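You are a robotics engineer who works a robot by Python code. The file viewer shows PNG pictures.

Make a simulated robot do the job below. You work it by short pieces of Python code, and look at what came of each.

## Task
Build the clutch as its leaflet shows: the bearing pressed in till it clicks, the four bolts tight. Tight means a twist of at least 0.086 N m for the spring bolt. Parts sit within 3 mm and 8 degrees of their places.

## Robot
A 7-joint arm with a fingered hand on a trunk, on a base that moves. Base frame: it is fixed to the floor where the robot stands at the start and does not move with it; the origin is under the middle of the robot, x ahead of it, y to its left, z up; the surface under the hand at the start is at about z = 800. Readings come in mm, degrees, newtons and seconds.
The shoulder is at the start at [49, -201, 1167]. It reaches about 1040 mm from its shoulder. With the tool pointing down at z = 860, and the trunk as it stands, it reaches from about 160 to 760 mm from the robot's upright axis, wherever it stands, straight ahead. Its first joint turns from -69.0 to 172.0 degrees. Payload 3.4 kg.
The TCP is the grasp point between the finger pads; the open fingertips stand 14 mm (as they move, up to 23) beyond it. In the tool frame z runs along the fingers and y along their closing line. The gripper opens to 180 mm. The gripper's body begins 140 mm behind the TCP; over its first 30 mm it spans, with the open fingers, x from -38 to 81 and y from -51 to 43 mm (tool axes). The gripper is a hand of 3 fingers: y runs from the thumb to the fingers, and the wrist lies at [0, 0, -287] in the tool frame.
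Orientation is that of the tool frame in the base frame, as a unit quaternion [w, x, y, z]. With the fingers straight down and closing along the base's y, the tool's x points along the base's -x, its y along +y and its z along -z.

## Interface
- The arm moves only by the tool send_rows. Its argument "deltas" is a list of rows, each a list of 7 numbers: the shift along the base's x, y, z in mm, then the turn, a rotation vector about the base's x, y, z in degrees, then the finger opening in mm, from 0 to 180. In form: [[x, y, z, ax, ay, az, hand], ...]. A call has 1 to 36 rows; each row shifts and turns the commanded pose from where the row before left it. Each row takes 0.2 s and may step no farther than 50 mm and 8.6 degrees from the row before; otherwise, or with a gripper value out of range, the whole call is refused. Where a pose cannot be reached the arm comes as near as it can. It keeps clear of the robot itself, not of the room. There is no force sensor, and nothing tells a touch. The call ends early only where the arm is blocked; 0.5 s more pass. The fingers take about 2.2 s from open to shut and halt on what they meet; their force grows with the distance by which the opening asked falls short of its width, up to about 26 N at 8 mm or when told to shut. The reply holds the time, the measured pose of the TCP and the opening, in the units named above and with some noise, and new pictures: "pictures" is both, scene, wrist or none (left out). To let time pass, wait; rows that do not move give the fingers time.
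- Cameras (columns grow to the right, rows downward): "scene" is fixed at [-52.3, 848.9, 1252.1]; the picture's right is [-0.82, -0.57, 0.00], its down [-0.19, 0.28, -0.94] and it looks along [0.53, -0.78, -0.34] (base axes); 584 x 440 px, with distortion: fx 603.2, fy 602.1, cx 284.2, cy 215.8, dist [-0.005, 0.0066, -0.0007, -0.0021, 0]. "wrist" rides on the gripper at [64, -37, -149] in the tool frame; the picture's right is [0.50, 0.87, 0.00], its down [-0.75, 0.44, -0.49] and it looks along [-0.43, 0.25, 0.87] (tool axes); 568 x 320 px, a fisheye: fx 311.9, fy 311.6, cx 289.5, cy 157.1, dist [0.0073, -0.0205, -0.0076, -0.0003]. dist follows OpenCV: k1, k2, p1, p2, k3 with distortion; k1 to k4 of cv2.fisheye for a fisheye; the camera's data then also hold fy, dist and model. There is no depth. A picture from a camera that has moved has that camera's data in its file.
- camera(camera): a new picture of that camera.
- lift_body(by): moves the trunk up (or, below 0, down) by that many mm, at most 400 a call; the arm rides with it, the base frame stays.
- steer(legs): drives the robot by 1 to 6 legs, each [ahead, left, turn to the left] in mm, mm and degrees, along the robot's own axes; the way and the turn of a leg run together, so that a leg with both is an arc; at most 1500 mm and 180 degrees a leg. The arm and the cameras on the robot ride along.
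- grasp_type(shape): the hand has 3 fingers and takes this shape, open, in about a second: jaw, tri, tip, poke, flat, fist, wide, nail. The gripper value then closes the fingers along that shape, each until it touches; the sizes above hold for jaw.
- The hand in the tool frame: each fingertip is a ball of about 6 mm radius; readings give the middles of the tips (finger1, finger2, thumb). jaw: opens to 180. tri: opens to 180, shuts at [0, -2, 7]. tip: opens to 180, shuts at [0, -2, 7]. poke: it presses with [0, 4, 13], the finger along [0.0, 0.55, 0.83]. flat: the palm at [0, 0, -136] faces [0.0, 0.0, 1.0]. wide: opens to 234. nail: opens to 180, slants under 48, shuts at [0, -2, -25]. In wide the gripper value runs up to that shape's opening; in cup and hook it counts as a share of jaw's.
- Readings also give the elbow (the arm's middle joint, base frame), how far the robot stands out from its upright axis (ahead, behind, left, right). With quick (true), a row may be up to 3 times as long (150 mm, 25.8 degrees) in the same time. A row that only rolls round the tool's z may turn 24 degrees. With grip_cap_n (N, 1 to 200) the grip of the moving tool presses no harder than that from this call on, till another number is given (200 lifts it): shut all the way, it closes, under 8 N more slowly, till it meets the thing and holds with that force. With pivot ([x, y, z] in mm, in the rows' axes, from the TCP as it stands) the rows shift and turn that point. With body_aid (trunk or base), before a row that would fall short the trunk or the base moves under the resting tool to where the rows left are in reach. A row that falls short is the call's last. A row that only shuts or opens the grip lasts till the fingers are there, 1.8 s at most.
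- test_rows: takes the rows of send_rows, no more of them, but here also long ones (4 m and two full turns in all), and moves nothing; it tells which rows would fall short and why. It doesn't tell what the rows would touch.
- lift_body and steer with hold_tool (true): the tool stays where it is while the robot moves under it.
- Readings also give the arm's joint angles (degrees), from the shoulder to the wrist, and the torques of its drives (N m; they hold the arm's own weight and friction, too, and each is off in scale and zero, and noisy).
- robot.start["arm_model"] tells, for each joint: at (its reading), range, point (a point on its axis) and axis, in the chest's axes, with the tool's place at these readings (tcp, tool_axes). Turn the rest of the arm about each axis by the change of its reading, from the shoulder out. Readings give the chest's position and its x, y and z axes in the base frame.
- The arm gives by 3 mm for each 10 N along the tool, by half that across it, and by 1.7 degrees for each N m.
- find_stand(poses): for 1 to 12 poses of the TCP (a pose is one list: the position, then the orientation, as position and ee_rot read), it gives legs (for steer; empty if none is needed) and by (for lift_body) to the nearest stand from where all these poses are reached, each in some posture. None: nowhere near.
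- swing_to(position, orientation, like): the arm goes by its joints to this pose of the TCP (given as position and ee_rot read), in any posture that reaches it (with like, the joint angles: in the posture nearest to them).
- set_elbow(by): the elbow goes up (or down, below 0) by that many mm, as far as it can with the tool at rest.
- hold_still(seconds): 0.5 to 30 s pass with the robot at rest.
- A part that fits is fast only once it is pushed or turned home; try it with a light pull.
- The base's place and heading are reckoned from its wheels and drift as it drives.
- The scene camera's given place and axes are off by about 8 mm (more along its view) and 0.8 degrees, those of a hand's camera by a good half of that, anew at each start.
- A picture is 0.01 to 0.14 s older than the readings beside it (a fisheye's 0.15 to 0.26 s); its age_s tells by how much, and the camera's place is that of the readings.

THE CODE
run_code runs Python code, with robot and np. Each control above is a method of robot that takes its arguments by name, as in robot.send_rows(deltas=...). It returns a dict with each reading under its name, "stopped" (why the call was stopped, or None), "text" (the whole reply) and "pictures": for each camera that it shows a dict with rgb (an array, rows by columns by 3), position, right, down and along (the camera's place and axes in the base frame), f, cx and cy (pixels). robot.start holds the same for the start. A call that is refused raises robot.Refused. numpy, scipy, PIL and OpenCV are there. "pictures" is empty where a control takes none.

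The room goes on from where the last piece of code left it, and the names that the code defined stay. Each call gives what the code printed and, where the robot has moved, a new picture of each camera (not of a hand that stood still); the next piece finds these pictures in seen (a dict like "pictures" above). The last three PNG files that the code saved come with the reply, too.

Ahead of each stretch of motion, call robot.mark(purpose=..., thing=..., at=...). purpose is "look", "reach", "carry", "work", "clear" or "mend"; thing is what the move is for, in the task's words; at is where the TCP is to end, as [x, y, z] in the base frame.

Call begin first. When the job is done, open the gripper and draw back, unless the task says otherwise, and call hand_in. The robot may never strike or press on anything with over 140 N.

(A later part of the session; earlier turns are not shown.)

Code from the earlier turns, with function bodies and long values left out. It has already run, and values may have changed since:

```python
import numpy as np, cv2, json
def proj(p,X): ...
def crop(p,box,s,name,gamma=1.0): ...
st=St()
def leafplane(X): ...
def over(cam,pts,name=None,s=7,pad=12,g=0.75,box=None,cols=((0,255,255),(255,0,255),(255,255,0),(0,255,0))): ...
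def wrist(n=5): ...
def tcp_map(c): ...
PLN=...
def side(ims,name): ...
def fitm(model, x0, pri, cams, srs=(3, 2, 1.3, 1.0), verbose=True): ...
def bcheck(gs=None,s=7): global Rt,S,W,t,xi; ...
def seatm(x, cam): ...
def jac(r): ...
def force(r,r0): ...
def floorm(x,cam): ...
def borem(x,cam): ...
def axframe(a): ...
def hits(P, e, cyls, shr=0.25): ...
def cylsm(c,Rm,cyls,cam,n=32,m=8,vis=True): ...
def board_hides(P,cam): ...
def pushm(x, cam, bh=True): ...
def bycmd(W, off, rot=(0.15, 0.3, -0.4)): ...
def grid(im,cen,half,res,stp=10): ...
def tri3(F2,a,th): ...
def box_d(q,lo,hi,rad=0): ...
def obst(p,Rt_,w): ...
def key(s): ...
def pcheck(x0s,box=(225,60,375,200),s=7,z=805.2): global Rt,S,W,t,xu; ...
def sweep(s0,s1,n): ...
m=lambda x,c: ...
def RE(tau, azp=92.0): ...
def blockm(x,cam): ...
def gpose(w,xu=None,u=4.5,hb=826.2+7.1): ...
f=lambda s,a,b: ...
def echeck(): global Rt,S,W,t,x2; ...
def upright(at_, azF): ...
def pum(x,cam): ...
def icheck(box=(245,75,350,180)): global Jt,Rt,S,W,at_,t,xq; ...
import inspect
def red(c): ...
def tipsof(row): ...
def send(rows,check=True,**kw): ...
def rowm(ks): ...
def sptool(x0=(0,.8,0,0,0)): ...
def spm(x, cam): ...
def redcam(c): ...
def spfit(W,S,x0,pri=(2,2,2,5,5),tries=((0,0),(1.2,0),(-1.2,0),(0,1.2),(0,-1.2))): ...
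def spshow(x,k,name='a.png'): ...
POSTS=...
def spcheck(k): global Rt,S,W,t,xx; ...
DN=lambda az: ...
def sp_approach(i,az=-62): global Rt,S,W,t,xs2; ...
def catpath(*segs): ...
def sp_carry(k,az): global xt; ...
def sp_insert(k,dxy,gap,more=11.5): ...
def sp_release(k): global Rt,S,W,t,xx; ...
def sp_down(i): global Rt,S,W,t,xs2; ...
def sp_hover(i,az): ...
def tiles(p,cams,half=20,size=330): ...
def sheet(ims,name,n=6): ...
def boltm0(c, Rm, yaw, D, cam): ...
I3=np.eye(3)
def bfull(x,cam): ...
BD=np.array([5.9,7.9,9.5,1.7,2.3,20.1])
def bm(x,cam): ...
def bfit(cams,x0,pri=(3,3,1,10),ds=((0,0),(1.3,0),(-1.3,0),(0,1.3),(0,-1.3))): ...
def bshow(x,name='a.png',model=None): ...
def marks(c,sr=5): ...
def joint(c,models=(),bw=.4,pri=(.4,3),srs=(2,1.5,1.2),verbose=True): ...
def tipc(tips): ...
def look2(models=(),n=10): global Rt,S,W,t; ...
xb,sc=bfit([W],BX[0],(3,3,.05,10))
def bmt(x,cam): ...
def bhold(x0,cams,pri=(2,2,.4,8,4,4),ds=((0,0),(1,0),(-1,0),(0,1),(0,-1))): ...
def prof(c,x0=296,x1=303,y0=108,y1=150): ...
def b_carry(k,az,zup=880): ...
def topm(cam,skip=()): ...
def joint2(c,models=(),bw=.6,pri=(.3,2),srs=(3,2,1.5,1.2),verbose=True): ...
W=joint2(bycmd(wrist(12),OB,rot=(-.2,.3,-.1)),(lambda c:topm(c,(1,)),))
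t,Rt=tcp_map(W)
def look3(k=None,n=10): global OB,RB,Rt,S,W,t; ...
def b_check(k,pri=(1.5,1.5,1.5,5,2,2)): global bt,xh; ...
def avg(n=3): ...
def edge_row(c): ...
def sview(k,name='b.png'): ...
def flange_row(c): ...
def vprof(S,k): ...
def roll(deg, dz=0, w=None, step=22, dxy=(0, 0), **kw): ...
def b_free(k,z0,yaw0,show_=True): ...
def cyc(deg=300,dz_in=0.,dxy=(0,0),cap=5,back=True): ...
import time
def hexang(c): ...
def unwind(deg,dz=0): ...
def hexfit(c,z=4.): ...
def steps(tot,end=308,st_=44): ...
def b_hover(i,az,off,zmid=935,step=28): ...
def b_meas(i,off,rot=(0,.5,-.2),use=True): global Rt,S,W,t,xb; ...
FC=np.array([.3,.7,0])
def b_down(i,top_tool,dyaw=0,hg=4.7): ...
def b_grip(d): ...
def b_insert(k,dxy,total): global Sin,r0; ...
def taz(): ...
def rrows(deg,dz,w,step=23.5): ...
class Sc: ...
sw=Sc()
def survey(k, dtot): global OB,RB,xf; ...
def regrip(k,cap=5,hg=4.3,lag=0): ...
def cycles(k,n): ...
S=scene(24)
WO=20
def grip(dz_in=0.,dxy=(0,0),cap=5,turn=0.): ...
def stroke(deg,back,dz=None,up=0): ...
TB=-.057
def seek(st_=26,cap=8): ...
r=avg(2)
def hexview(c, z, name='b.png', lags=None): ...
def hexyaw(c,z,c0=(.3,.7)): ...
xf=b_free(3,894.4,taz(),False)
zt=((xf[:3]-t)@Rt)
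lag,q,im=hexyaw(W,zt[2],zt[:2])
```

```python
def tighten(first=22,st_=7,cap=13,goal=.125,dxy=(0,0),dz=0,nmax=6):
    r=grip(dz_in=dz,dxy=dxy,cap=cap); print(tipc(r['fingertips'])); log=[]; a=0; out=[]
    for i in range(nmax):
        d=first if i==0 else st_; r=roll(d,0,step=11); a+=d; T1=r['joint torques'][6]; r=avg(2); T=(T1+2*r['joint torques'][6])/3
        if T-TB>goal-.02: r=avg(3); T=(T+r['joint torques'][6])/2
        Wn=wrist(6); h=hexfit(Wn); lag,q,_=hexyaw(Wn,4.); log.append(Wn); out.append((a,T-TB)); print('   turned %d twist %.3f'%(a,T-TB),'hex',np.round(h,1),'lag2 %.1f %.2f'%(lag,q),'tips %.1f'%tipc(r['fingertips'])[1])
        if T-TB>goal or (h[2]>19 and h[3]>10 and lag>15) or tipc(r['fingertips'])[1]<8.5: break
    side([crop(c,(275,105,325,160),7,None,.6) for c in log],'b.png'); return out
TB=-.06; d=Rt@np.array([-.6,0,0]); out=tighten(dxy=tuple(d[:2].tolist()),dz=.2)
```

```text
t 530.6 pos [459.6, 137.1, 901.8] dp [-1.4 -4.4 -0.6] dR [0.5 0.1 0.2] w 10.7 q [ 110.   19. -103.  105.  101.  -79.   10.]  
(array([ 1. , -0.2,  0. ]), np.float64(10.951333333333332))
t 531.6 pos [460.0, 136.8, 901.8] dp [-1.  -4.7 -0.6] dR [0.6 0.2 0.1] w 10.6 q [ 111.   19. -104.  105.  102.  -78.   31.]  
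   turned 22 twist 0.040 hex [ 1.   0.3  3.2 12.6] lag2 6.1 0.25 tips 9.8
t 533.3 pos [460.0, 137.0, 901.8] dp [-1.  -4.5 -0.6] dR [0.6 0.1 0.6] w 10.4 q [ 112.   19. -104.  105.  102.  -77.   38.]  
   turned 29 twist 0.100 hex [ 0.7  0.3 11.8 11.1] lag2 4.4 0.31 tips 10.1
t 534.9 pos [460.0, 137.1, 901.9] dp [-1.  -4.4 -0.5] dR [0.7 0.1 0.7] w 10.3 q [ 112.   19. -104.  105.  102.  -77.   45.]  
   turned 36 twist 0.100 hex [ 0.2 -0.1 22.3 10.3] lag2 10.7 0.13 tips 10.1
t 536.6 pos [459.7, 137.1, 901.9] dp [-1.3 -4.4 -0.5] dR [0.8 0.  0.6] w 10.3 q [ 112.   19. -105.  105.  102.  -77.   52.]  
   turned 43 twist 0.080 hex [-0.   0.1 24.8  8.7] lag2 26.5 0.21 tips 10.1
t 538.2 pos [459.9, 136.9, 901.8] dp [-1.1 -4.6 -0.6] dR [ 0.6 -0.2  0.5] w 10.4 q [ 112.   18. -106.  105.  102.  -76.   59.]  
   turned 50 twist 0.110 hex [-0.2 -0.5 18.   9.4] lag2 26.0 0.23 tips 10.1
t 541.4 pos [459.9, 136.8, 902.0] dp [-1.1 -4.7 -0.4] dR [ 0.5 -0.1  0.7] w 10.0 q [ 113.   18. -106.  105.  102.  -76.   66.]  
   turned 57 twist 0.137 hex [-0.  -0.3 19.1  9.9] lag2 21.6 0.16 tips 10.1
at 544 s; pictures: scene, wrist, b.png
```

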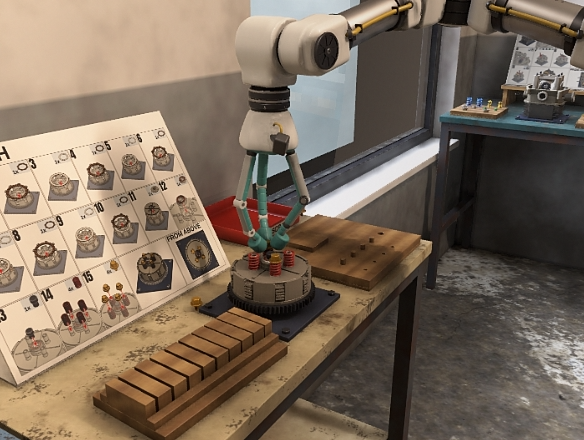

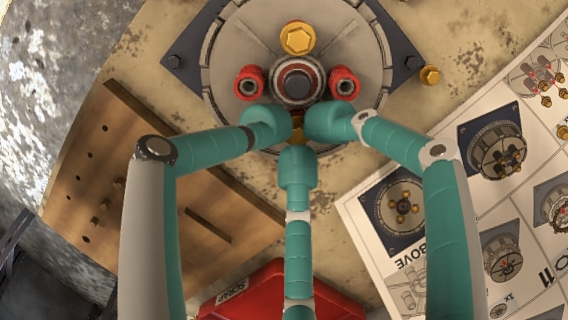

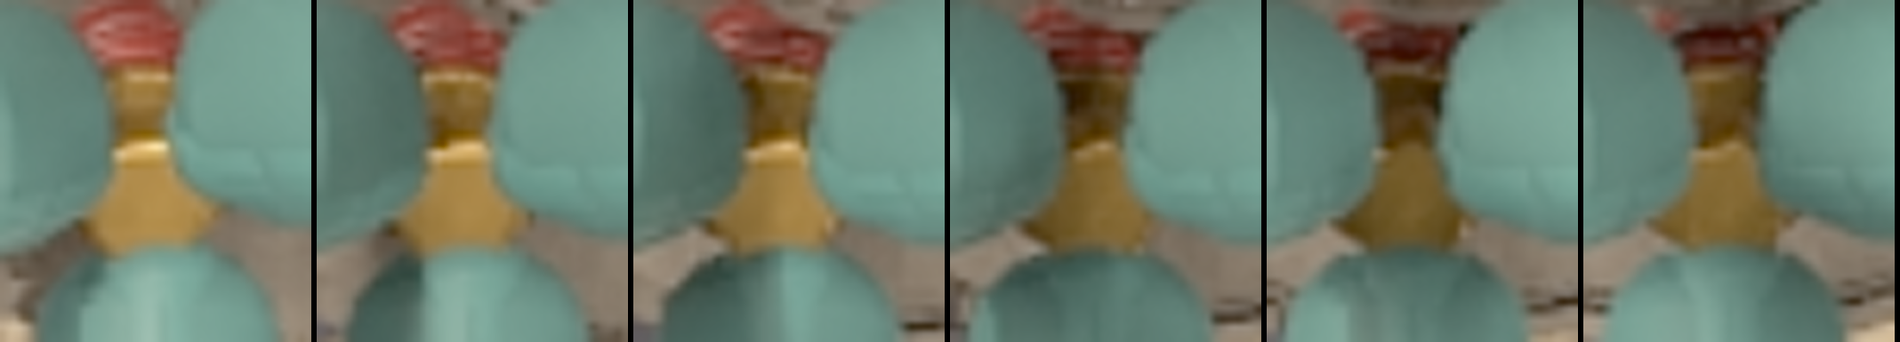

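```python
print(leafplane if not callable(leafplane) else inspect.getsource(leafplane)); print({k:{a:(np.round(b,2).tolist() if isinstance(b,np.ndarray) and b.size<5 else '') for a,b in v.items()} for k,v in PLN.items()})
robot.mark(purpose='clear',thing='spring bolt',at=(st.p+[0,0,24]).tolist())
r=send([[0,0,0,0,0,0,WO],[0,0,6,0,0,0,WO],[0,0,12,0,0,0,22],[0,0,6,0,0,0,22]],pictures='none'); DONE=[1,3]; time.sleep(.4); RB=(.4,0,0); look3(3)
zt=(np.r_[POSTS[3],894.3]-t)@Rt; lag,q,im=hexyaw(W,zt[2],zt[:2]); print('flat at',(taz()+lag)%60,q); side([im,crop(W,(265,85,335,160),8,None,.6),sview(3,None)],'b.png')
```

```text
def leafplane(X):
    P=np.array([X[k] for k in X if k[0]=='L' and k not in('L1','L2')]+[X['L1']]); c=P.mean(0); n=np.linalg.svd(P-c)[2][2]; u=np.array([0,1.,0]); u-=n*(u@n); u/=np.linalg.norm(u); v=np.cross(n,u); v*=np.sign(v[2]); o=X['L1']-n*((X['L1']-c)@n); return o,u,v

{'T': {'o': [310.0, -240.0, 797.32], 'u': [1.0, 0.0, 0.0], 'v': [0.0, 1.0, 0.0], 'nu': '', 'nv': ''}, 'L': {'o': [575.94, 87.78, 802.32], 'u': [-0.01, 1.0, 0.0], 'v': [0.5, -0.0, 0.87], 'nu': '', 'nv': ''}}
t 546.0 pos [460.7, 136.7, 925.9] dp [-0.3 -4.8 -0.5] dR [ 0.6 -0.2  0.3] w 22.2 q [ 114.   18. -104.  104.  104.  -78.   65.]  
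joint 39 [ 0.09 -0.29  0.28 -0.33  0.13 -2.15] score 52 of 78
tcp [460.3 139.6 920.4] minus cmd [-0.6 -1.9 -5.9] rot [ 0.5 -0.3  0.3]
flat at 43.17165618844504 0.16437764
at 546 s; pictures: scene, wrist, b.png
```

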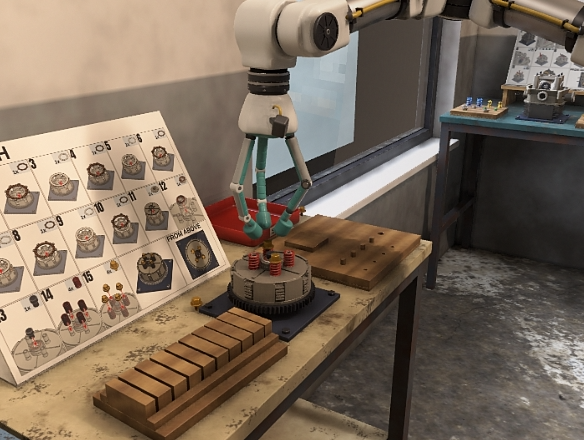

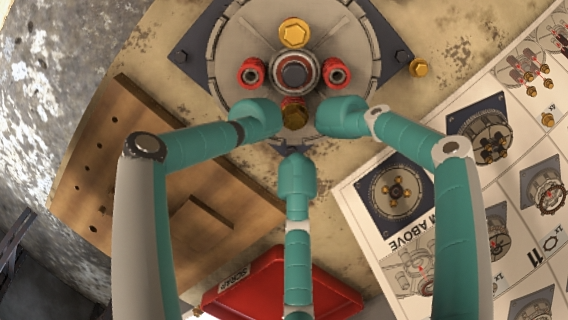

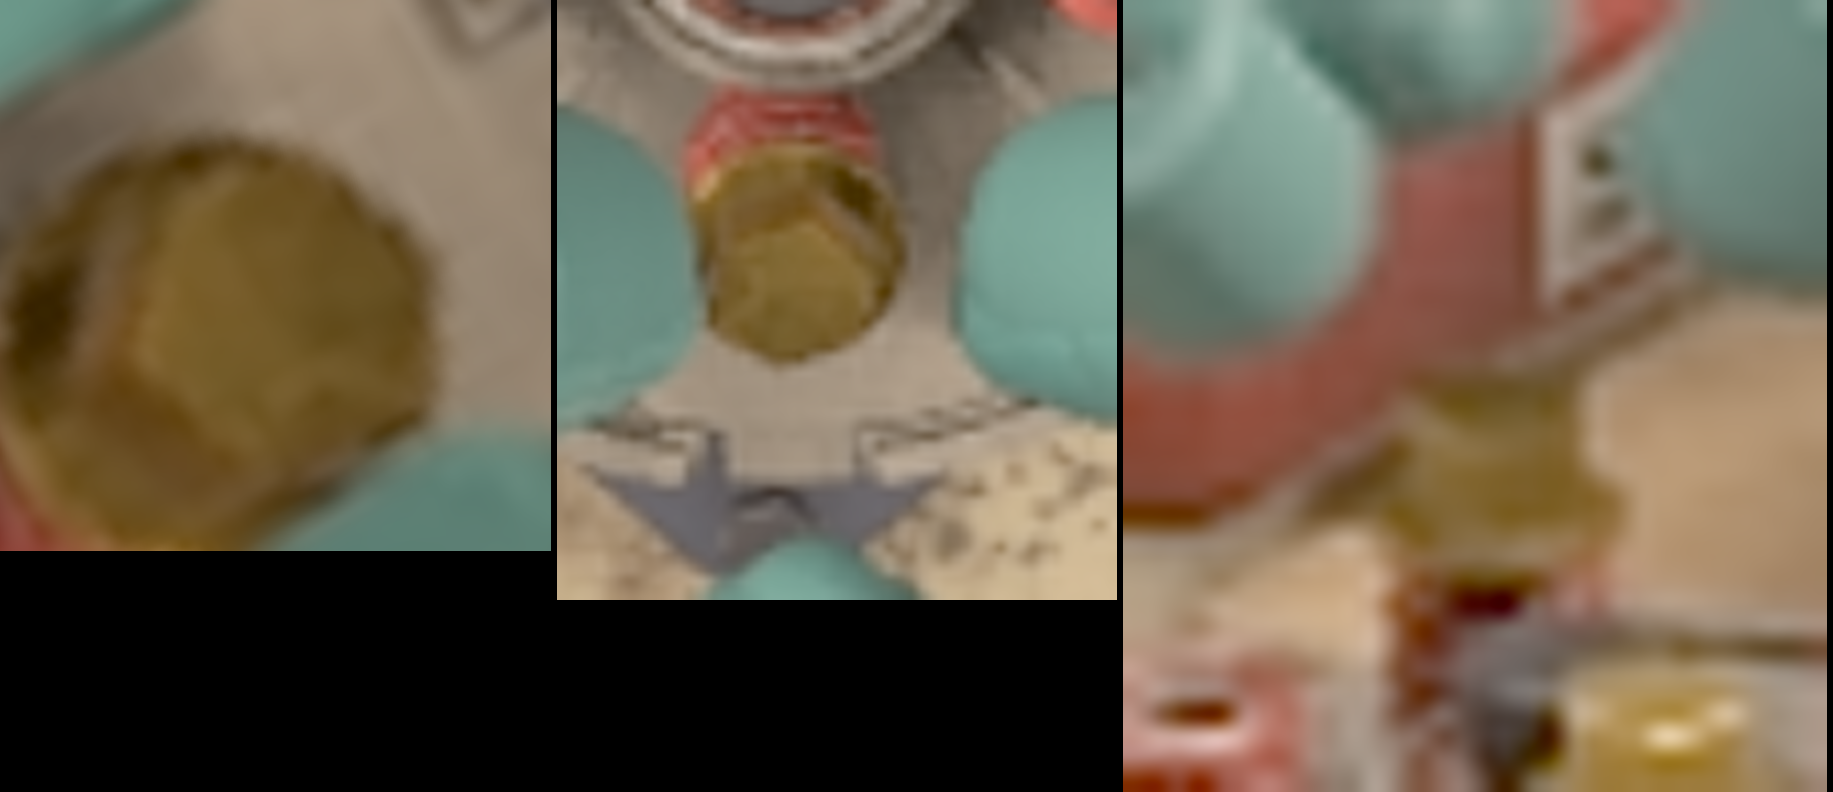

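```python
off=np.array([-.8,-2.3,-5.2]); r=b_hover(1,-104,off,zmid=940,step=24); b_meas(1,off,rot=(.4,.3,0)); zt=(xb[:3]-t)@Rt; print(hexyaw(W,zt[2],zt[:2])[:2])
```

```text
t 548.9 pos [524.7, 232.6, 848.9] dp [-1.3 -3.8 -0.8] dR [0.5 0.3 0.2] w 22.2 q [ 102.    1. -103.   78.   98.  -79.   -1.]  
loc 33 [-0.1  0.1  0.2  0.1 -0.3  2. ] med 0.12
joint 42 [-0.   -0.07 -0.01 -0.34  0.   -0.11] score 28 of 60
tcp [525.  233.9 846.4] minus cmd [-1.1 -2.5 -3.3] rot [0.3 0.3 0.2]
[525.33, 235.02, 817.6, -1.47] 22 top in tool [ 0.   1.1 28.8] thumb az -103.8 (array([0.5, 0.7, 0. ]), np.float64(17.0344))
(np.float32(2.315445), np.float32(0.34215376))
at 549 s; pictures: scene, wrist, a.png
```

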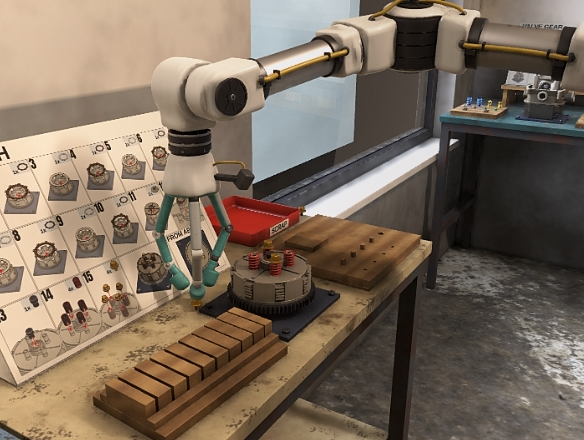

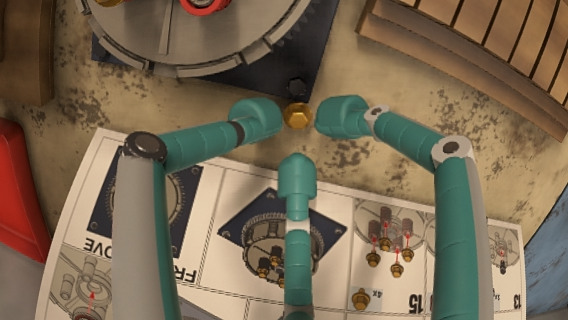

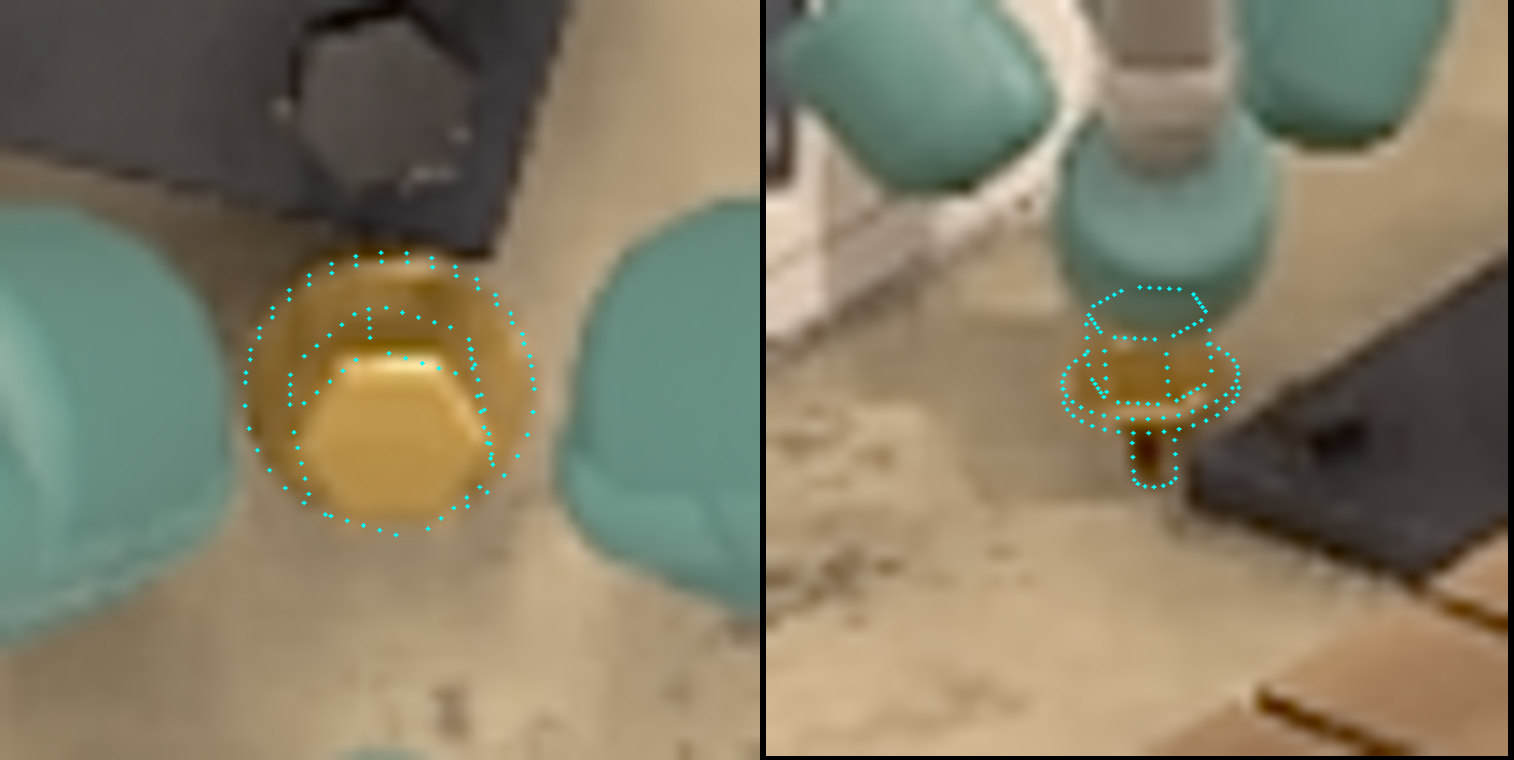

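```python
off=b_down(1,(.2,1.,28.5),hg=4.4); b_meas(1,off,rot=(.4,.3,0)); zt=(xb[:3]-t)@Rt; print(hexyaw(W,zt[2],zt[:2])[:2],edge_row(W))
```

```text
[  0.3   0.3 -24.1]
t 550.2 pos [525.5, 232.5, 826.9] dp [-0.8 -4.2  1.3] dR [0.4 0.3 0.2] w 22.2 q [ 100.    1. -104.   78.   97.  -78.   -1.]  
loc 31 [-0.1  0.1  0.2  0.3 -0.2  0.3] med 0.08
joint 38 [ 0.   -0.16 -0.01 -0.59  0.   -0.28] score 28 of 67
tcp [525.  234.1 822.4] minus cmd [-1.3 -2.7 -3.2] rot [0.3 0.3 0.2]
[525.34, 234.75, 817.59, 18.31] 25 top in tool [-0.1  0.7  4.8] thumb az -103.8 (array([0.5, 0.7, 0. ]), np.float64(17.0344))
(np.float32(1.0366135), np.float32(0.4295542)) 128.44156299741462
at 550 s; pictures: scene, wrist, a.png
```

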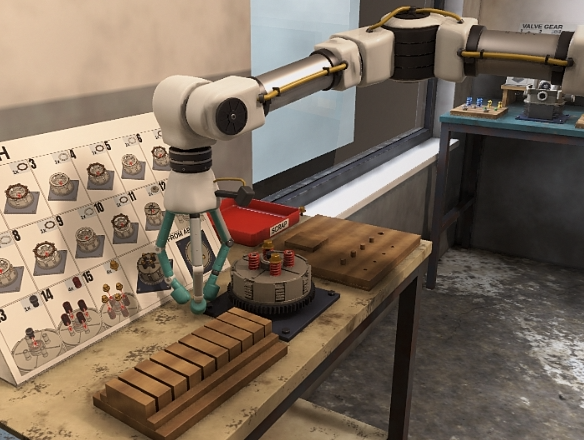

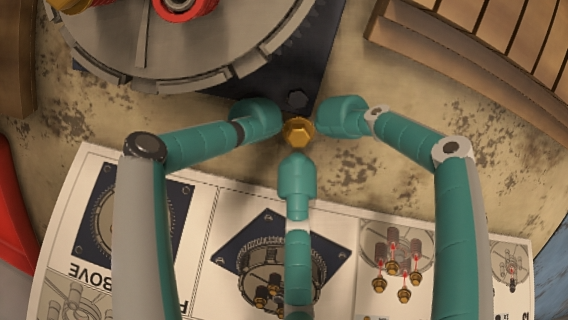

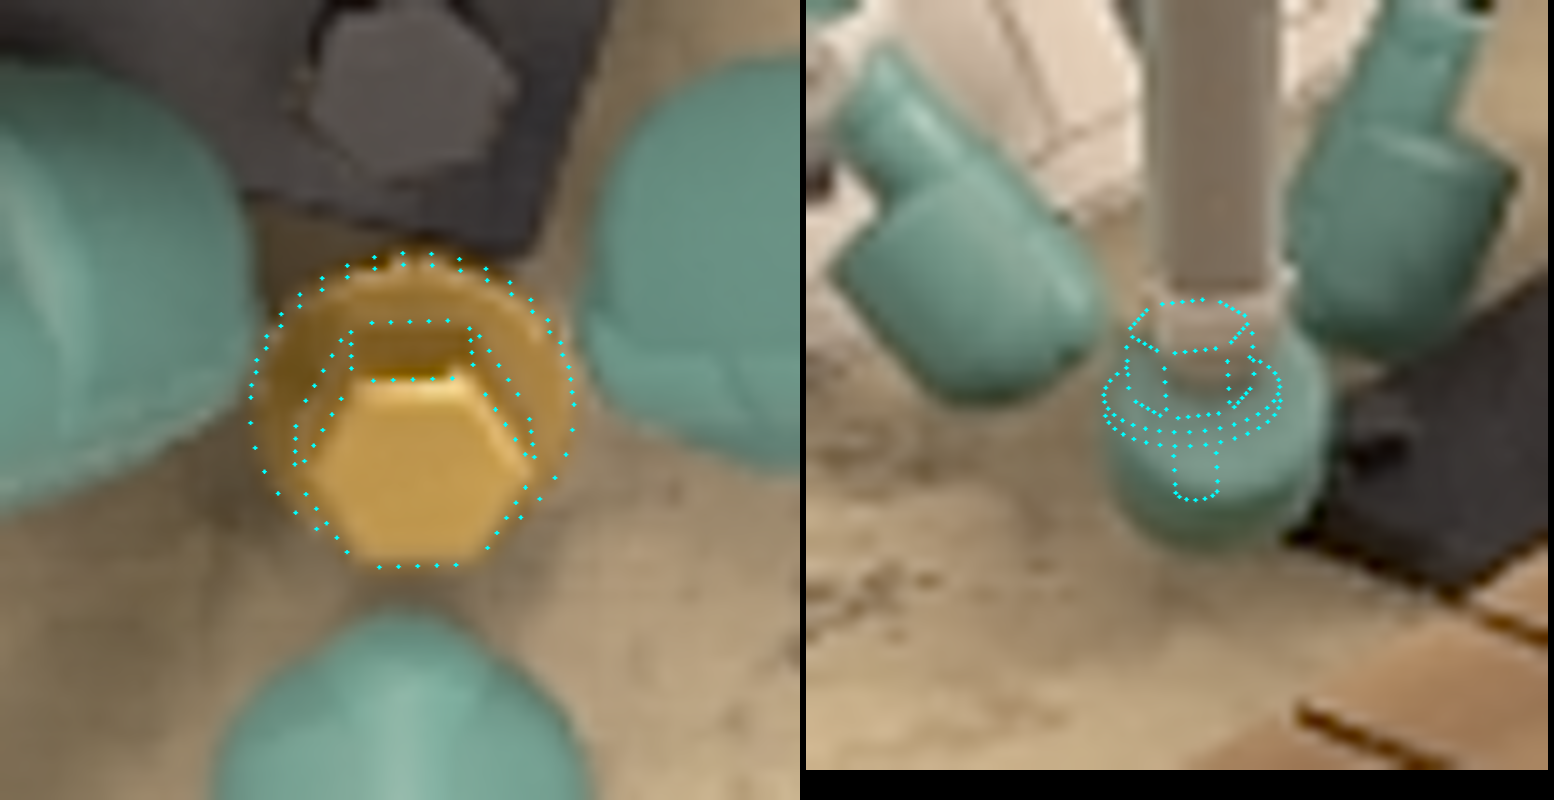

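```python
Wg=b_grip(Rt@np.array([-.5,0,0])+[0,0,-.5]); print('edge',edge_row(Wg))
bt=np.array([.2,.7,4.3]); OB=np.array([-.4,-2.3,-4.3]); RB=(-.3,0,.1); byaw=1
r=b_carry(0,70,zup=882); print(r['fingertips'],tipc(r['fingertips'])); time.sleep(.4); b_check(0,pri=(1,1,1,5,1,1)); print('edge',edge_row(W))
side([crop(Wg,(275,105,325,160),12,None,.6),crop(W,(275,105,325,160),12,None,.6),sview(0,None)],'b.png')
```

```text
t 551.7 pos [526.0, 232.7, 827.0] dp [-0.8 -3.9  1.9] dR [0.5 0.3 0.2] w 10.1 q [ 100.    1. -104.   78.   97.  -78.   -1.]  
[[11.0, 5.1, 6.8], [-9.0, 4.7, 6.5], [-0.2, -8.0, 7.4]] (array([1.1, 2.1, 0. ]), np.float64(10.073333333333332))
edge 129.02212049849948
t 557.7 pos [458.3, 176.3, 919.6] dp [-0.1 -3.9  0.6] dR [-0.4 -0.3 -0.2] w 8.8 q [ 102.   14.  -91.  101.   95.  -90. -164.]  
[[11.0, 5.1, 6.8], [-9.0, 4.7, 6.5], [-0.2, -8.0, 7.4]] (array([1.1, 2.1, 0. ]), np.float64(10.073333333333332))
joint 2 [-0.55 -0.11 -0.07  0.47  2.04  0.55] score 48 of 68
tcp [458.7 178.6 915.3] minus cmd [ 0.3 -1.6 -3.7] rot [-0.8 -0.1  0. ]
fit [457.89, 177.58, 911.92, 70.03, -0.36, -0.16] 20 top in tool [-0.53, 1.17, 3.37] top off [-0.1, 0.43] tip off [-0.05, 0.3, 7.32] yaw in tool -0.0
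edge 130.29721201073534
at 558 s; pictures: scene, wrist, a.png, b.png
```

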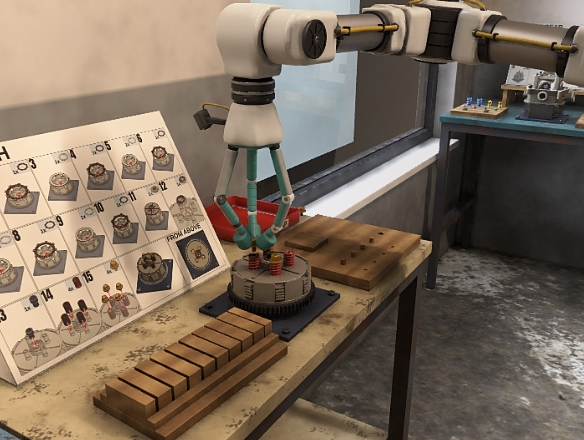

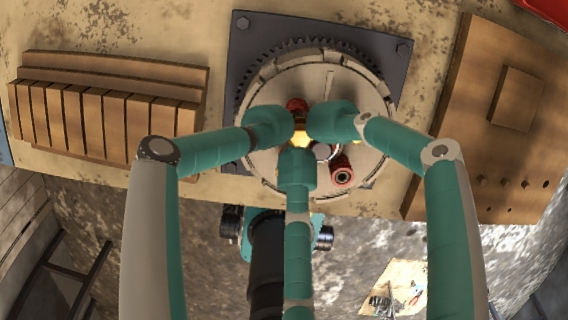

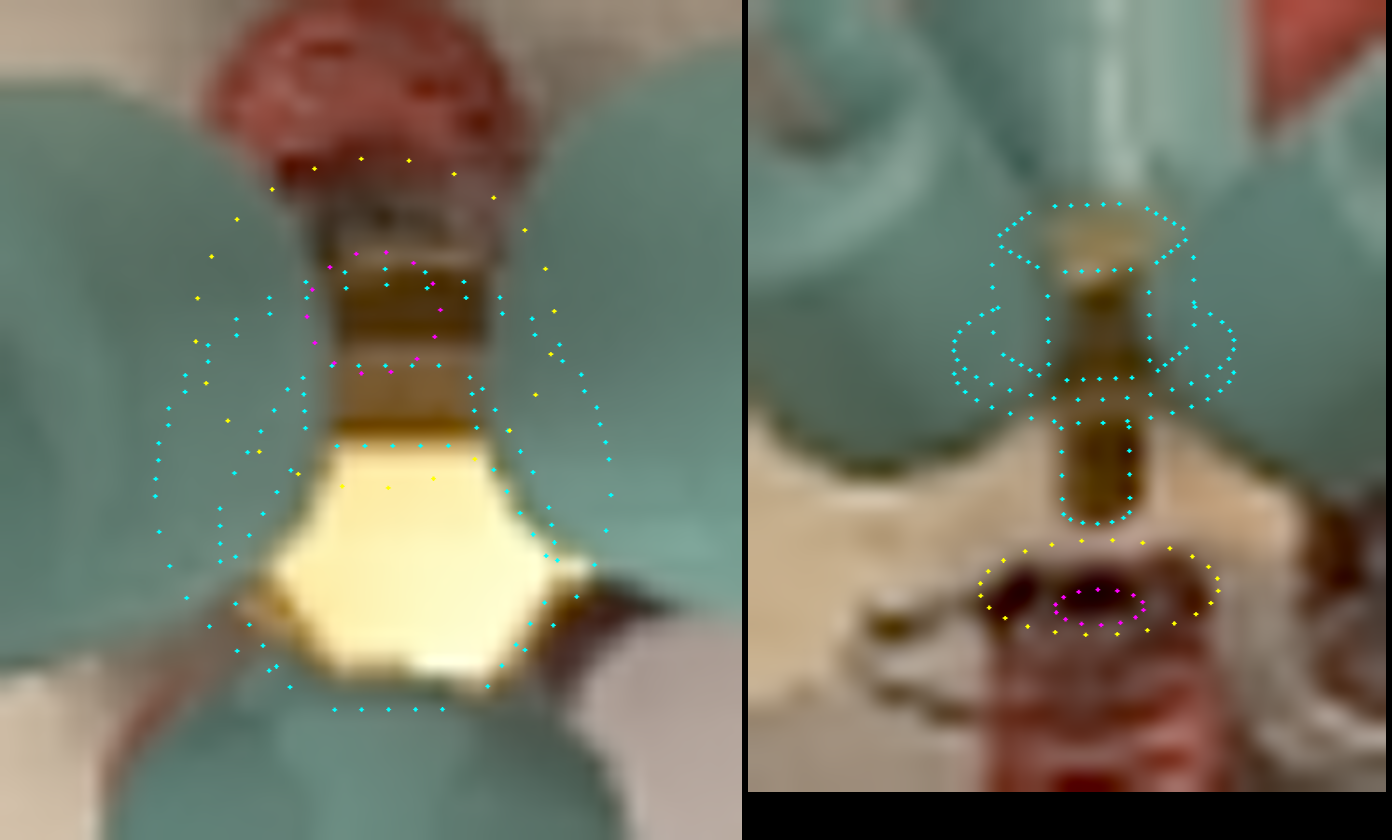

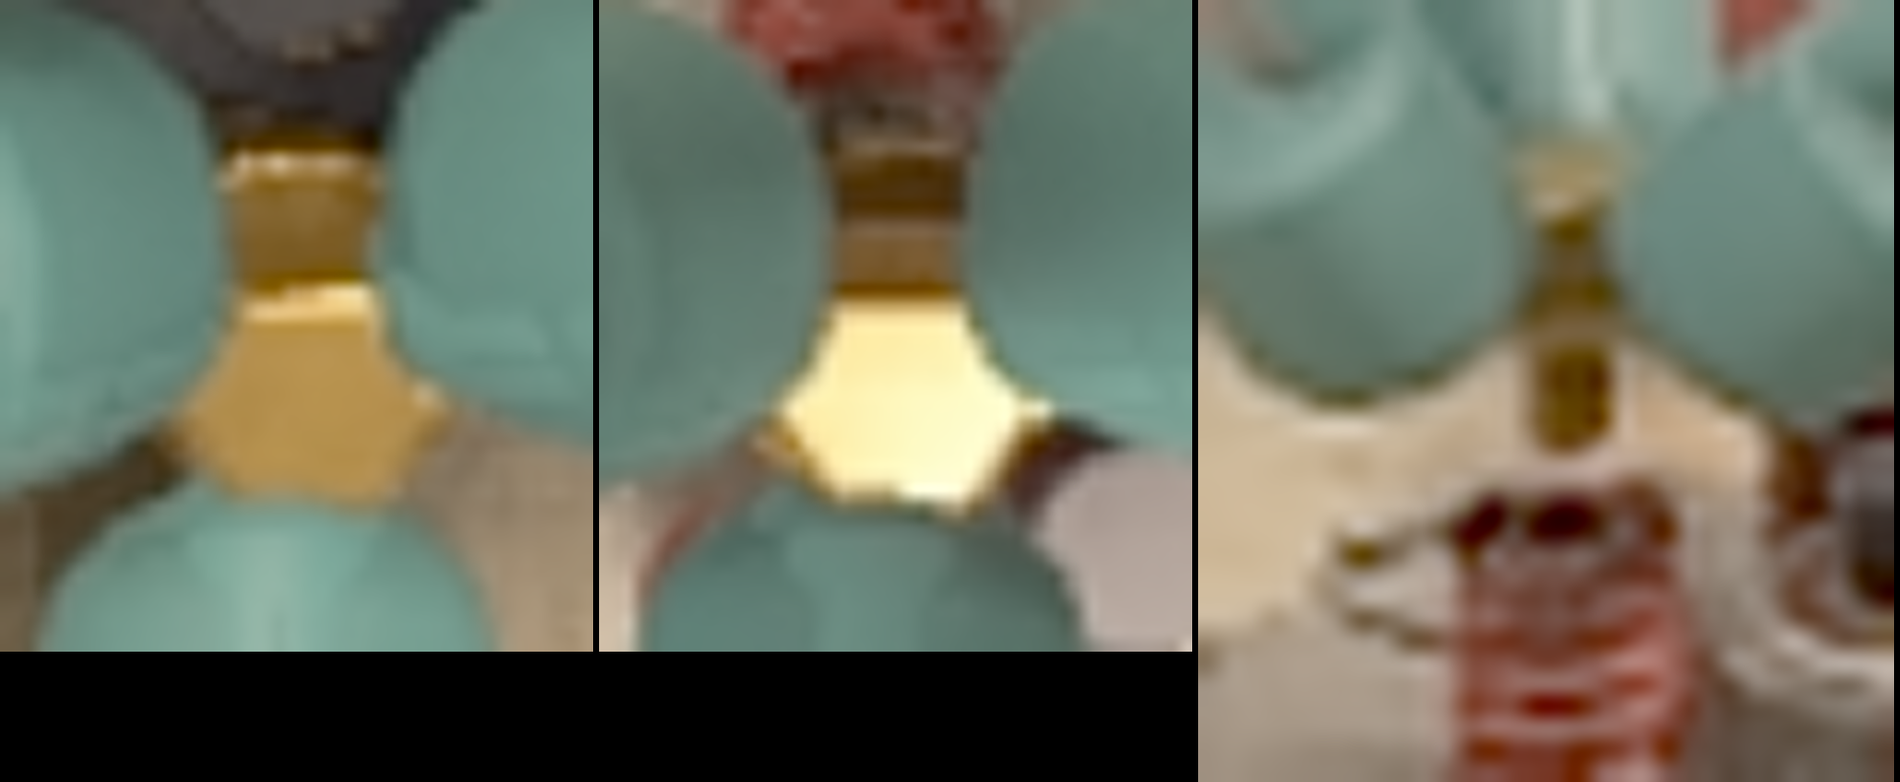

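```python
OB=np.array([0,-2,-3.7]); b_insert(0,(0,.35),12.2)
```

```text
t 558.8 pos [458.1, 176.9, 910.1] dp [-0.3 -3.6 -0.1] dR [-0.3 -0.4 -0.1] w 8.8 q [ 101.   14.  -91.  101.   94.  -90. -163.]  
force on the work [-0.1  0.3 -0.5] d torque [-0.21, -0.48, -0.3, 0.41, -0.1, 0.0, 0.07]
edge 130.29721201073534 130.284765276099
t 559.4 pos [458.0, 176.0, 907.0] dp [-0.4 -4.5  1.4] dR [-0.3 -0.2 -0. ] w 9.4 q [ 101.   14.  -91.  101.   94.  -90. -164.]  
force on the work [ 1.3  0.2 -2.6] d torque [-0.88, -0.54, -1.09, -0.67, -0.25, -0.14, 0.07]
joint 2 [-0.48  0.04 -0.08 -0.03  1.43  0.47] score 43 of 68
tcp [458.2 178.8 902.6] minus cmd [-0.2 -1.7 -3. ] rot [-0.8  0.   0. ]
fit [457.95, 177.89, 899.89, 71.39, -0.23, -5.44] 16 top in tool [0.01, 0.92, 2.71] top off [-0.04, 0.74] tip off [1.87, 0.66, -4.62] yaw in tool 1.4
edge 130.32327478042424
at 560 s; pictures: scene, wrist, a.png, b.png
```

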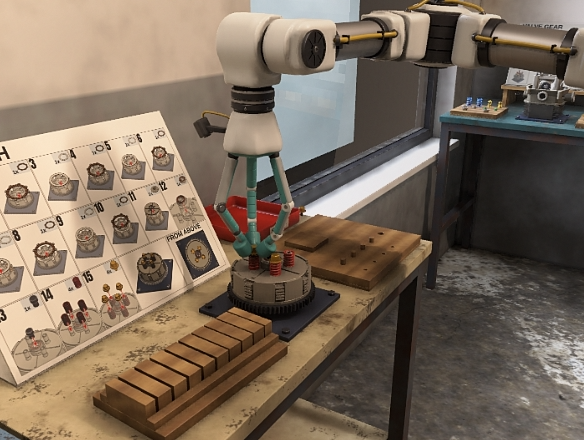

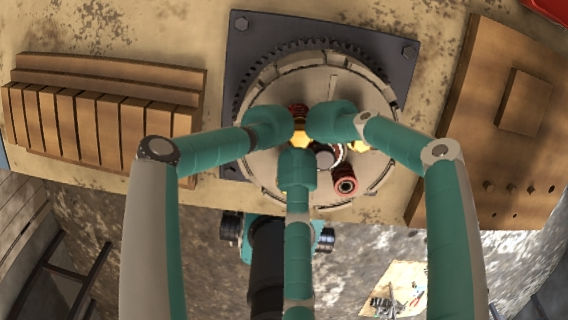

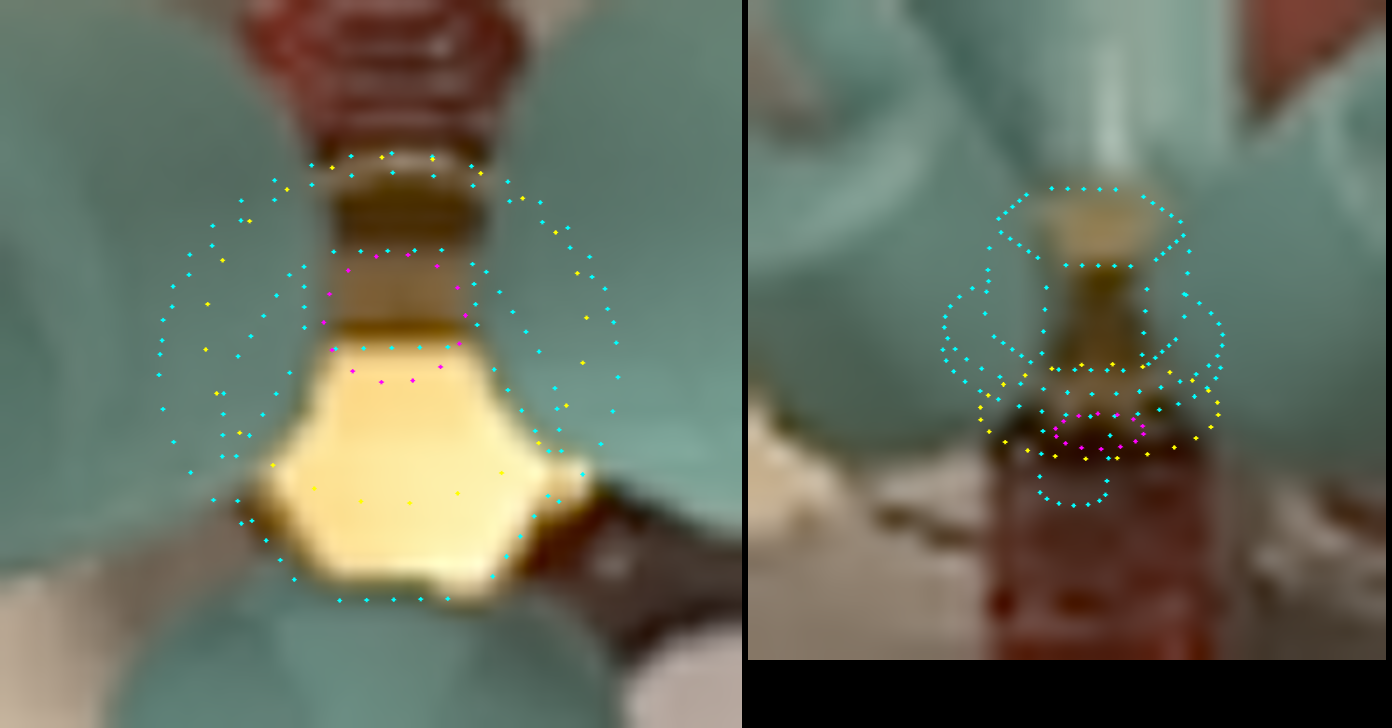

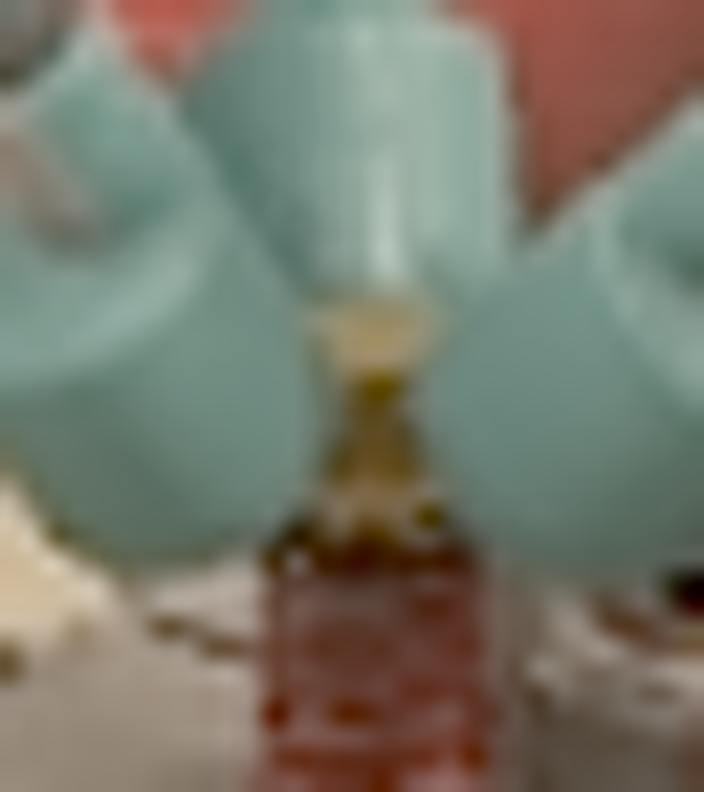

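```python
def survey(k,dtot,rb=(-.4,.1,0)):
    global OB,RB,xf
    time.sleep(.45); RB=rb; look3(k); OB=t-st.p; z=sw.z0-(sw.tot+dtot)/360; az=np.degrees(np.arctan2(-Rt[1,1],-Rt[0,1]))
    zt=(np.r_[POSTS[k],z]-t)@Rt; lag,q,im=hexyaw(W,zt[2],zt[:2]); d=(sw.yaw-dtot-(az+lag)+30)%60-30
    def m2(x,c):
        P,T,v=boltm0(x[:3],I3,az+lag,BD,c); return P,T,v*(P[:,2]>x[2]-BD[1]-BD[3]-.1)
    x,sc=fitm(m2,[*POSTS[k],z],[.3,.3,.6],[W,S],srs=(1.6,1.2,1),verbose=False); xf=np.r_[x,az+lag]
    sw.tot+=dtot+d; sw.yaw=sw.yaw-dtot-d; sw.top=sw.z0-sw.tot/360; sw.lag=lag; sw.zt=(np.r_[x[:2],(x[2]+sw.top)/2]-t)@Rt
    print('  >> total %.0f (slip %.0f), top by turns %.2f, seen %.2f, lag %.1f q %.2f, in tool'%(sw.tot,-d,sw.top,x[2],lag,q),np.round(sw.zt,1),'tips %.1f'%tipc(st.last['fingertips'])[1])
    sw.ims.append(crop(W,(278,108,322,154),7,None,.6)); side(sw.ims[-6:],'b.png'); side([over(c,[m2(x,c)[0][m2(x,c)[2]>0]],s=s_,g=.6,pad=pd) for c,s_,pd in((W,14,10),(S,22,8))],'a.png')
    assert abs(d)<16 and abs(x[2]-sw.top)<1
def regrip(k,cap=5,hg=4.2,lag=0):
    e=sw.lag-lag; d=Rt@(sw.zt-FC-[0,0,hg]); d[:2]*=.7; print('  regrip',np.round(d,1),round(e,1)); assert np.linalg.norm(d)<4
    turn=float(-e) if abs(e)>5 else 0.
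    r=grip(dz_in=float(d[2]),dxy=tuple(d[:2].tolist()),cap=cap,turn=turn); return turn
def cycles(k,n):
    for c_ in range(n):
        regrip(k); deg=float(min(315,(166-st.last['joint angles'][6])*1.02)); stroke(deg,300); survey(k,deg)
k=0; sw.z0=899.7; sw.tot=0; sw.yaw=70.; sw.ims=[]
robot.mark(purpose='work',thing='spring bolt',at=st.p.tolist())
OB=np.array([-.2,-2.1,-4.]); stroke(334,300,dz=-1.2,up=2.6); survey(k,334); cycles(k,2)
```

```text
t 563.6 pos [457.7, 176.5, 906.8] dp [-0.7 -4.   2.4] dR [-0.4 -0.2 -0. ] w 9.5 q [ 114.   12. -107.  101.  105.  -75.  168.]  
   torque -0.05 w 9.5
t 564.6 pos [457.8, 176.4, 906.8] dp [-0.6 -4.1 -0.2] dR [-0.4 -0.4 -0. ] w 19.2 q [ 114.   12. -107.  101.  105.  -75.  168.]  
t 567.9 pos [457.3, 176.6, 907.1] dp [-1.1 -3.9  0.1] dR [-0.4 -0.  -0. ] w 21.5 q [ 102.   14.  -93.  101.   95.  -88. -130.]  
joint 38 [ 0.15  0.16 -0.52 -0.34 -1.43 -1.49] score 45 of 66
tcp [457.7 178.1 901.8] minus cmd [-0.7 -2.5 -5.2] rot [-0.2  0.3 -0.5]
  >> total 333 (slip 1), top by turns 898.77, seen 899.04, lag 1.3 q 0.37, in tool [0.9 0.4 2.9] tips 15.9
  regrip [ 0.4 -0.2  1.3] 1.3
t 569.2 pos [458.9, 175.6, 908.9] dp [ 0.1 -4.8  0.6] dR [-0.3  0.1 -0.3] w 12.1 q [ 102.   15.  -93.  101.   95.  -88. -130.]  
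t 572.5 pos [457.8, 176.6, 907.1] dp [-1.  -3.8 -0.4] dR [-0.2 -0.1  0.2] w 9.8 q [ 114.   12. -106.  101.  105.  -76.  170.]  
   torque -0.07 w 9.8
t 573.6 pos [457.4, 176.2, 907.0] dp [-1.4 -4.2 -0.5] dR [-0.2 -0.1  0.3] w 19.7 q [ 114.   12. -106.  101.  105.  -76.  169.]  
t 576.9 pos [457.6, 176.6, 905.8] dp [-1.2 -3.8 -1.7] dR [-0.4  0.2  0.2] w 20.4 q [ 102.   14.  -92.  101.   95.  -89. -128.]  
joint 0 [-0.08  0.23 -1.26  0.27 -1.22  0.46] score 40 of 61
tcp [458.4 178.  903. ] minus cmd [-0.4 -2.4 -4.5] rot [-0.5  0.3 -1.3]
  >> total 630 (slip 5), top by turns 897.95, seen 898.25, lag 6.6 q 0.33, in tool [0.1 0.9 4.9] tips 16.2
  regrip [-0.2  0.1 -0.7] 6.6
t 578.1 pos [457.3, 176.6, 905.8] dp [-1.3 -3.8 -1. ] dR [-0.2  0.2 -0.1] w 7.5 q [ 102.   14.  -92.  101.   95.  -89. -135.]  
t 581.7 pos [457.1, 176.6, 905.5] dp [-1.5 -3.8 -0.5] dR [-0.2 -0.4  0.2] w 7.4 q [ 114.   12. -106.  101.  104.  -75.  170.]  
   torque -0.08 w 7.4
t 582.8 pos [457.5, 176.6, 905.0] dp [-1.1 -3.8 -1. ] dR [-0.1 -0.3  0.3] w 18.5 q [ 114.   12. -106.  101.  104.  -75.  170.]  
t 586.1 pos [457.4, 175.9, 905.5] dp [-1.2 -4.5 -0.5] dR [-0.3  0.1  0.1] w 18.5 q [ 101.   14.  -92.  101.   94.  -89. -128.]  
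joint 11 [ 0.05  0.27 -1.15  0.33 -1.24 -1.41] score 45 of 67
tcp [458.4 178.4 900.4] minus cmd [-0.2 -2.1 -5.6] rot [-0.3  0.4 -1.1]
  >> total 933 (slip 4), top by turns 897.11, seen 897.32, lag 3.8 q 0.34, in tool [0.6 1.  3.2] tips 16.7
at 586 s; pictures: scene, wrist, b.png, a.png
```

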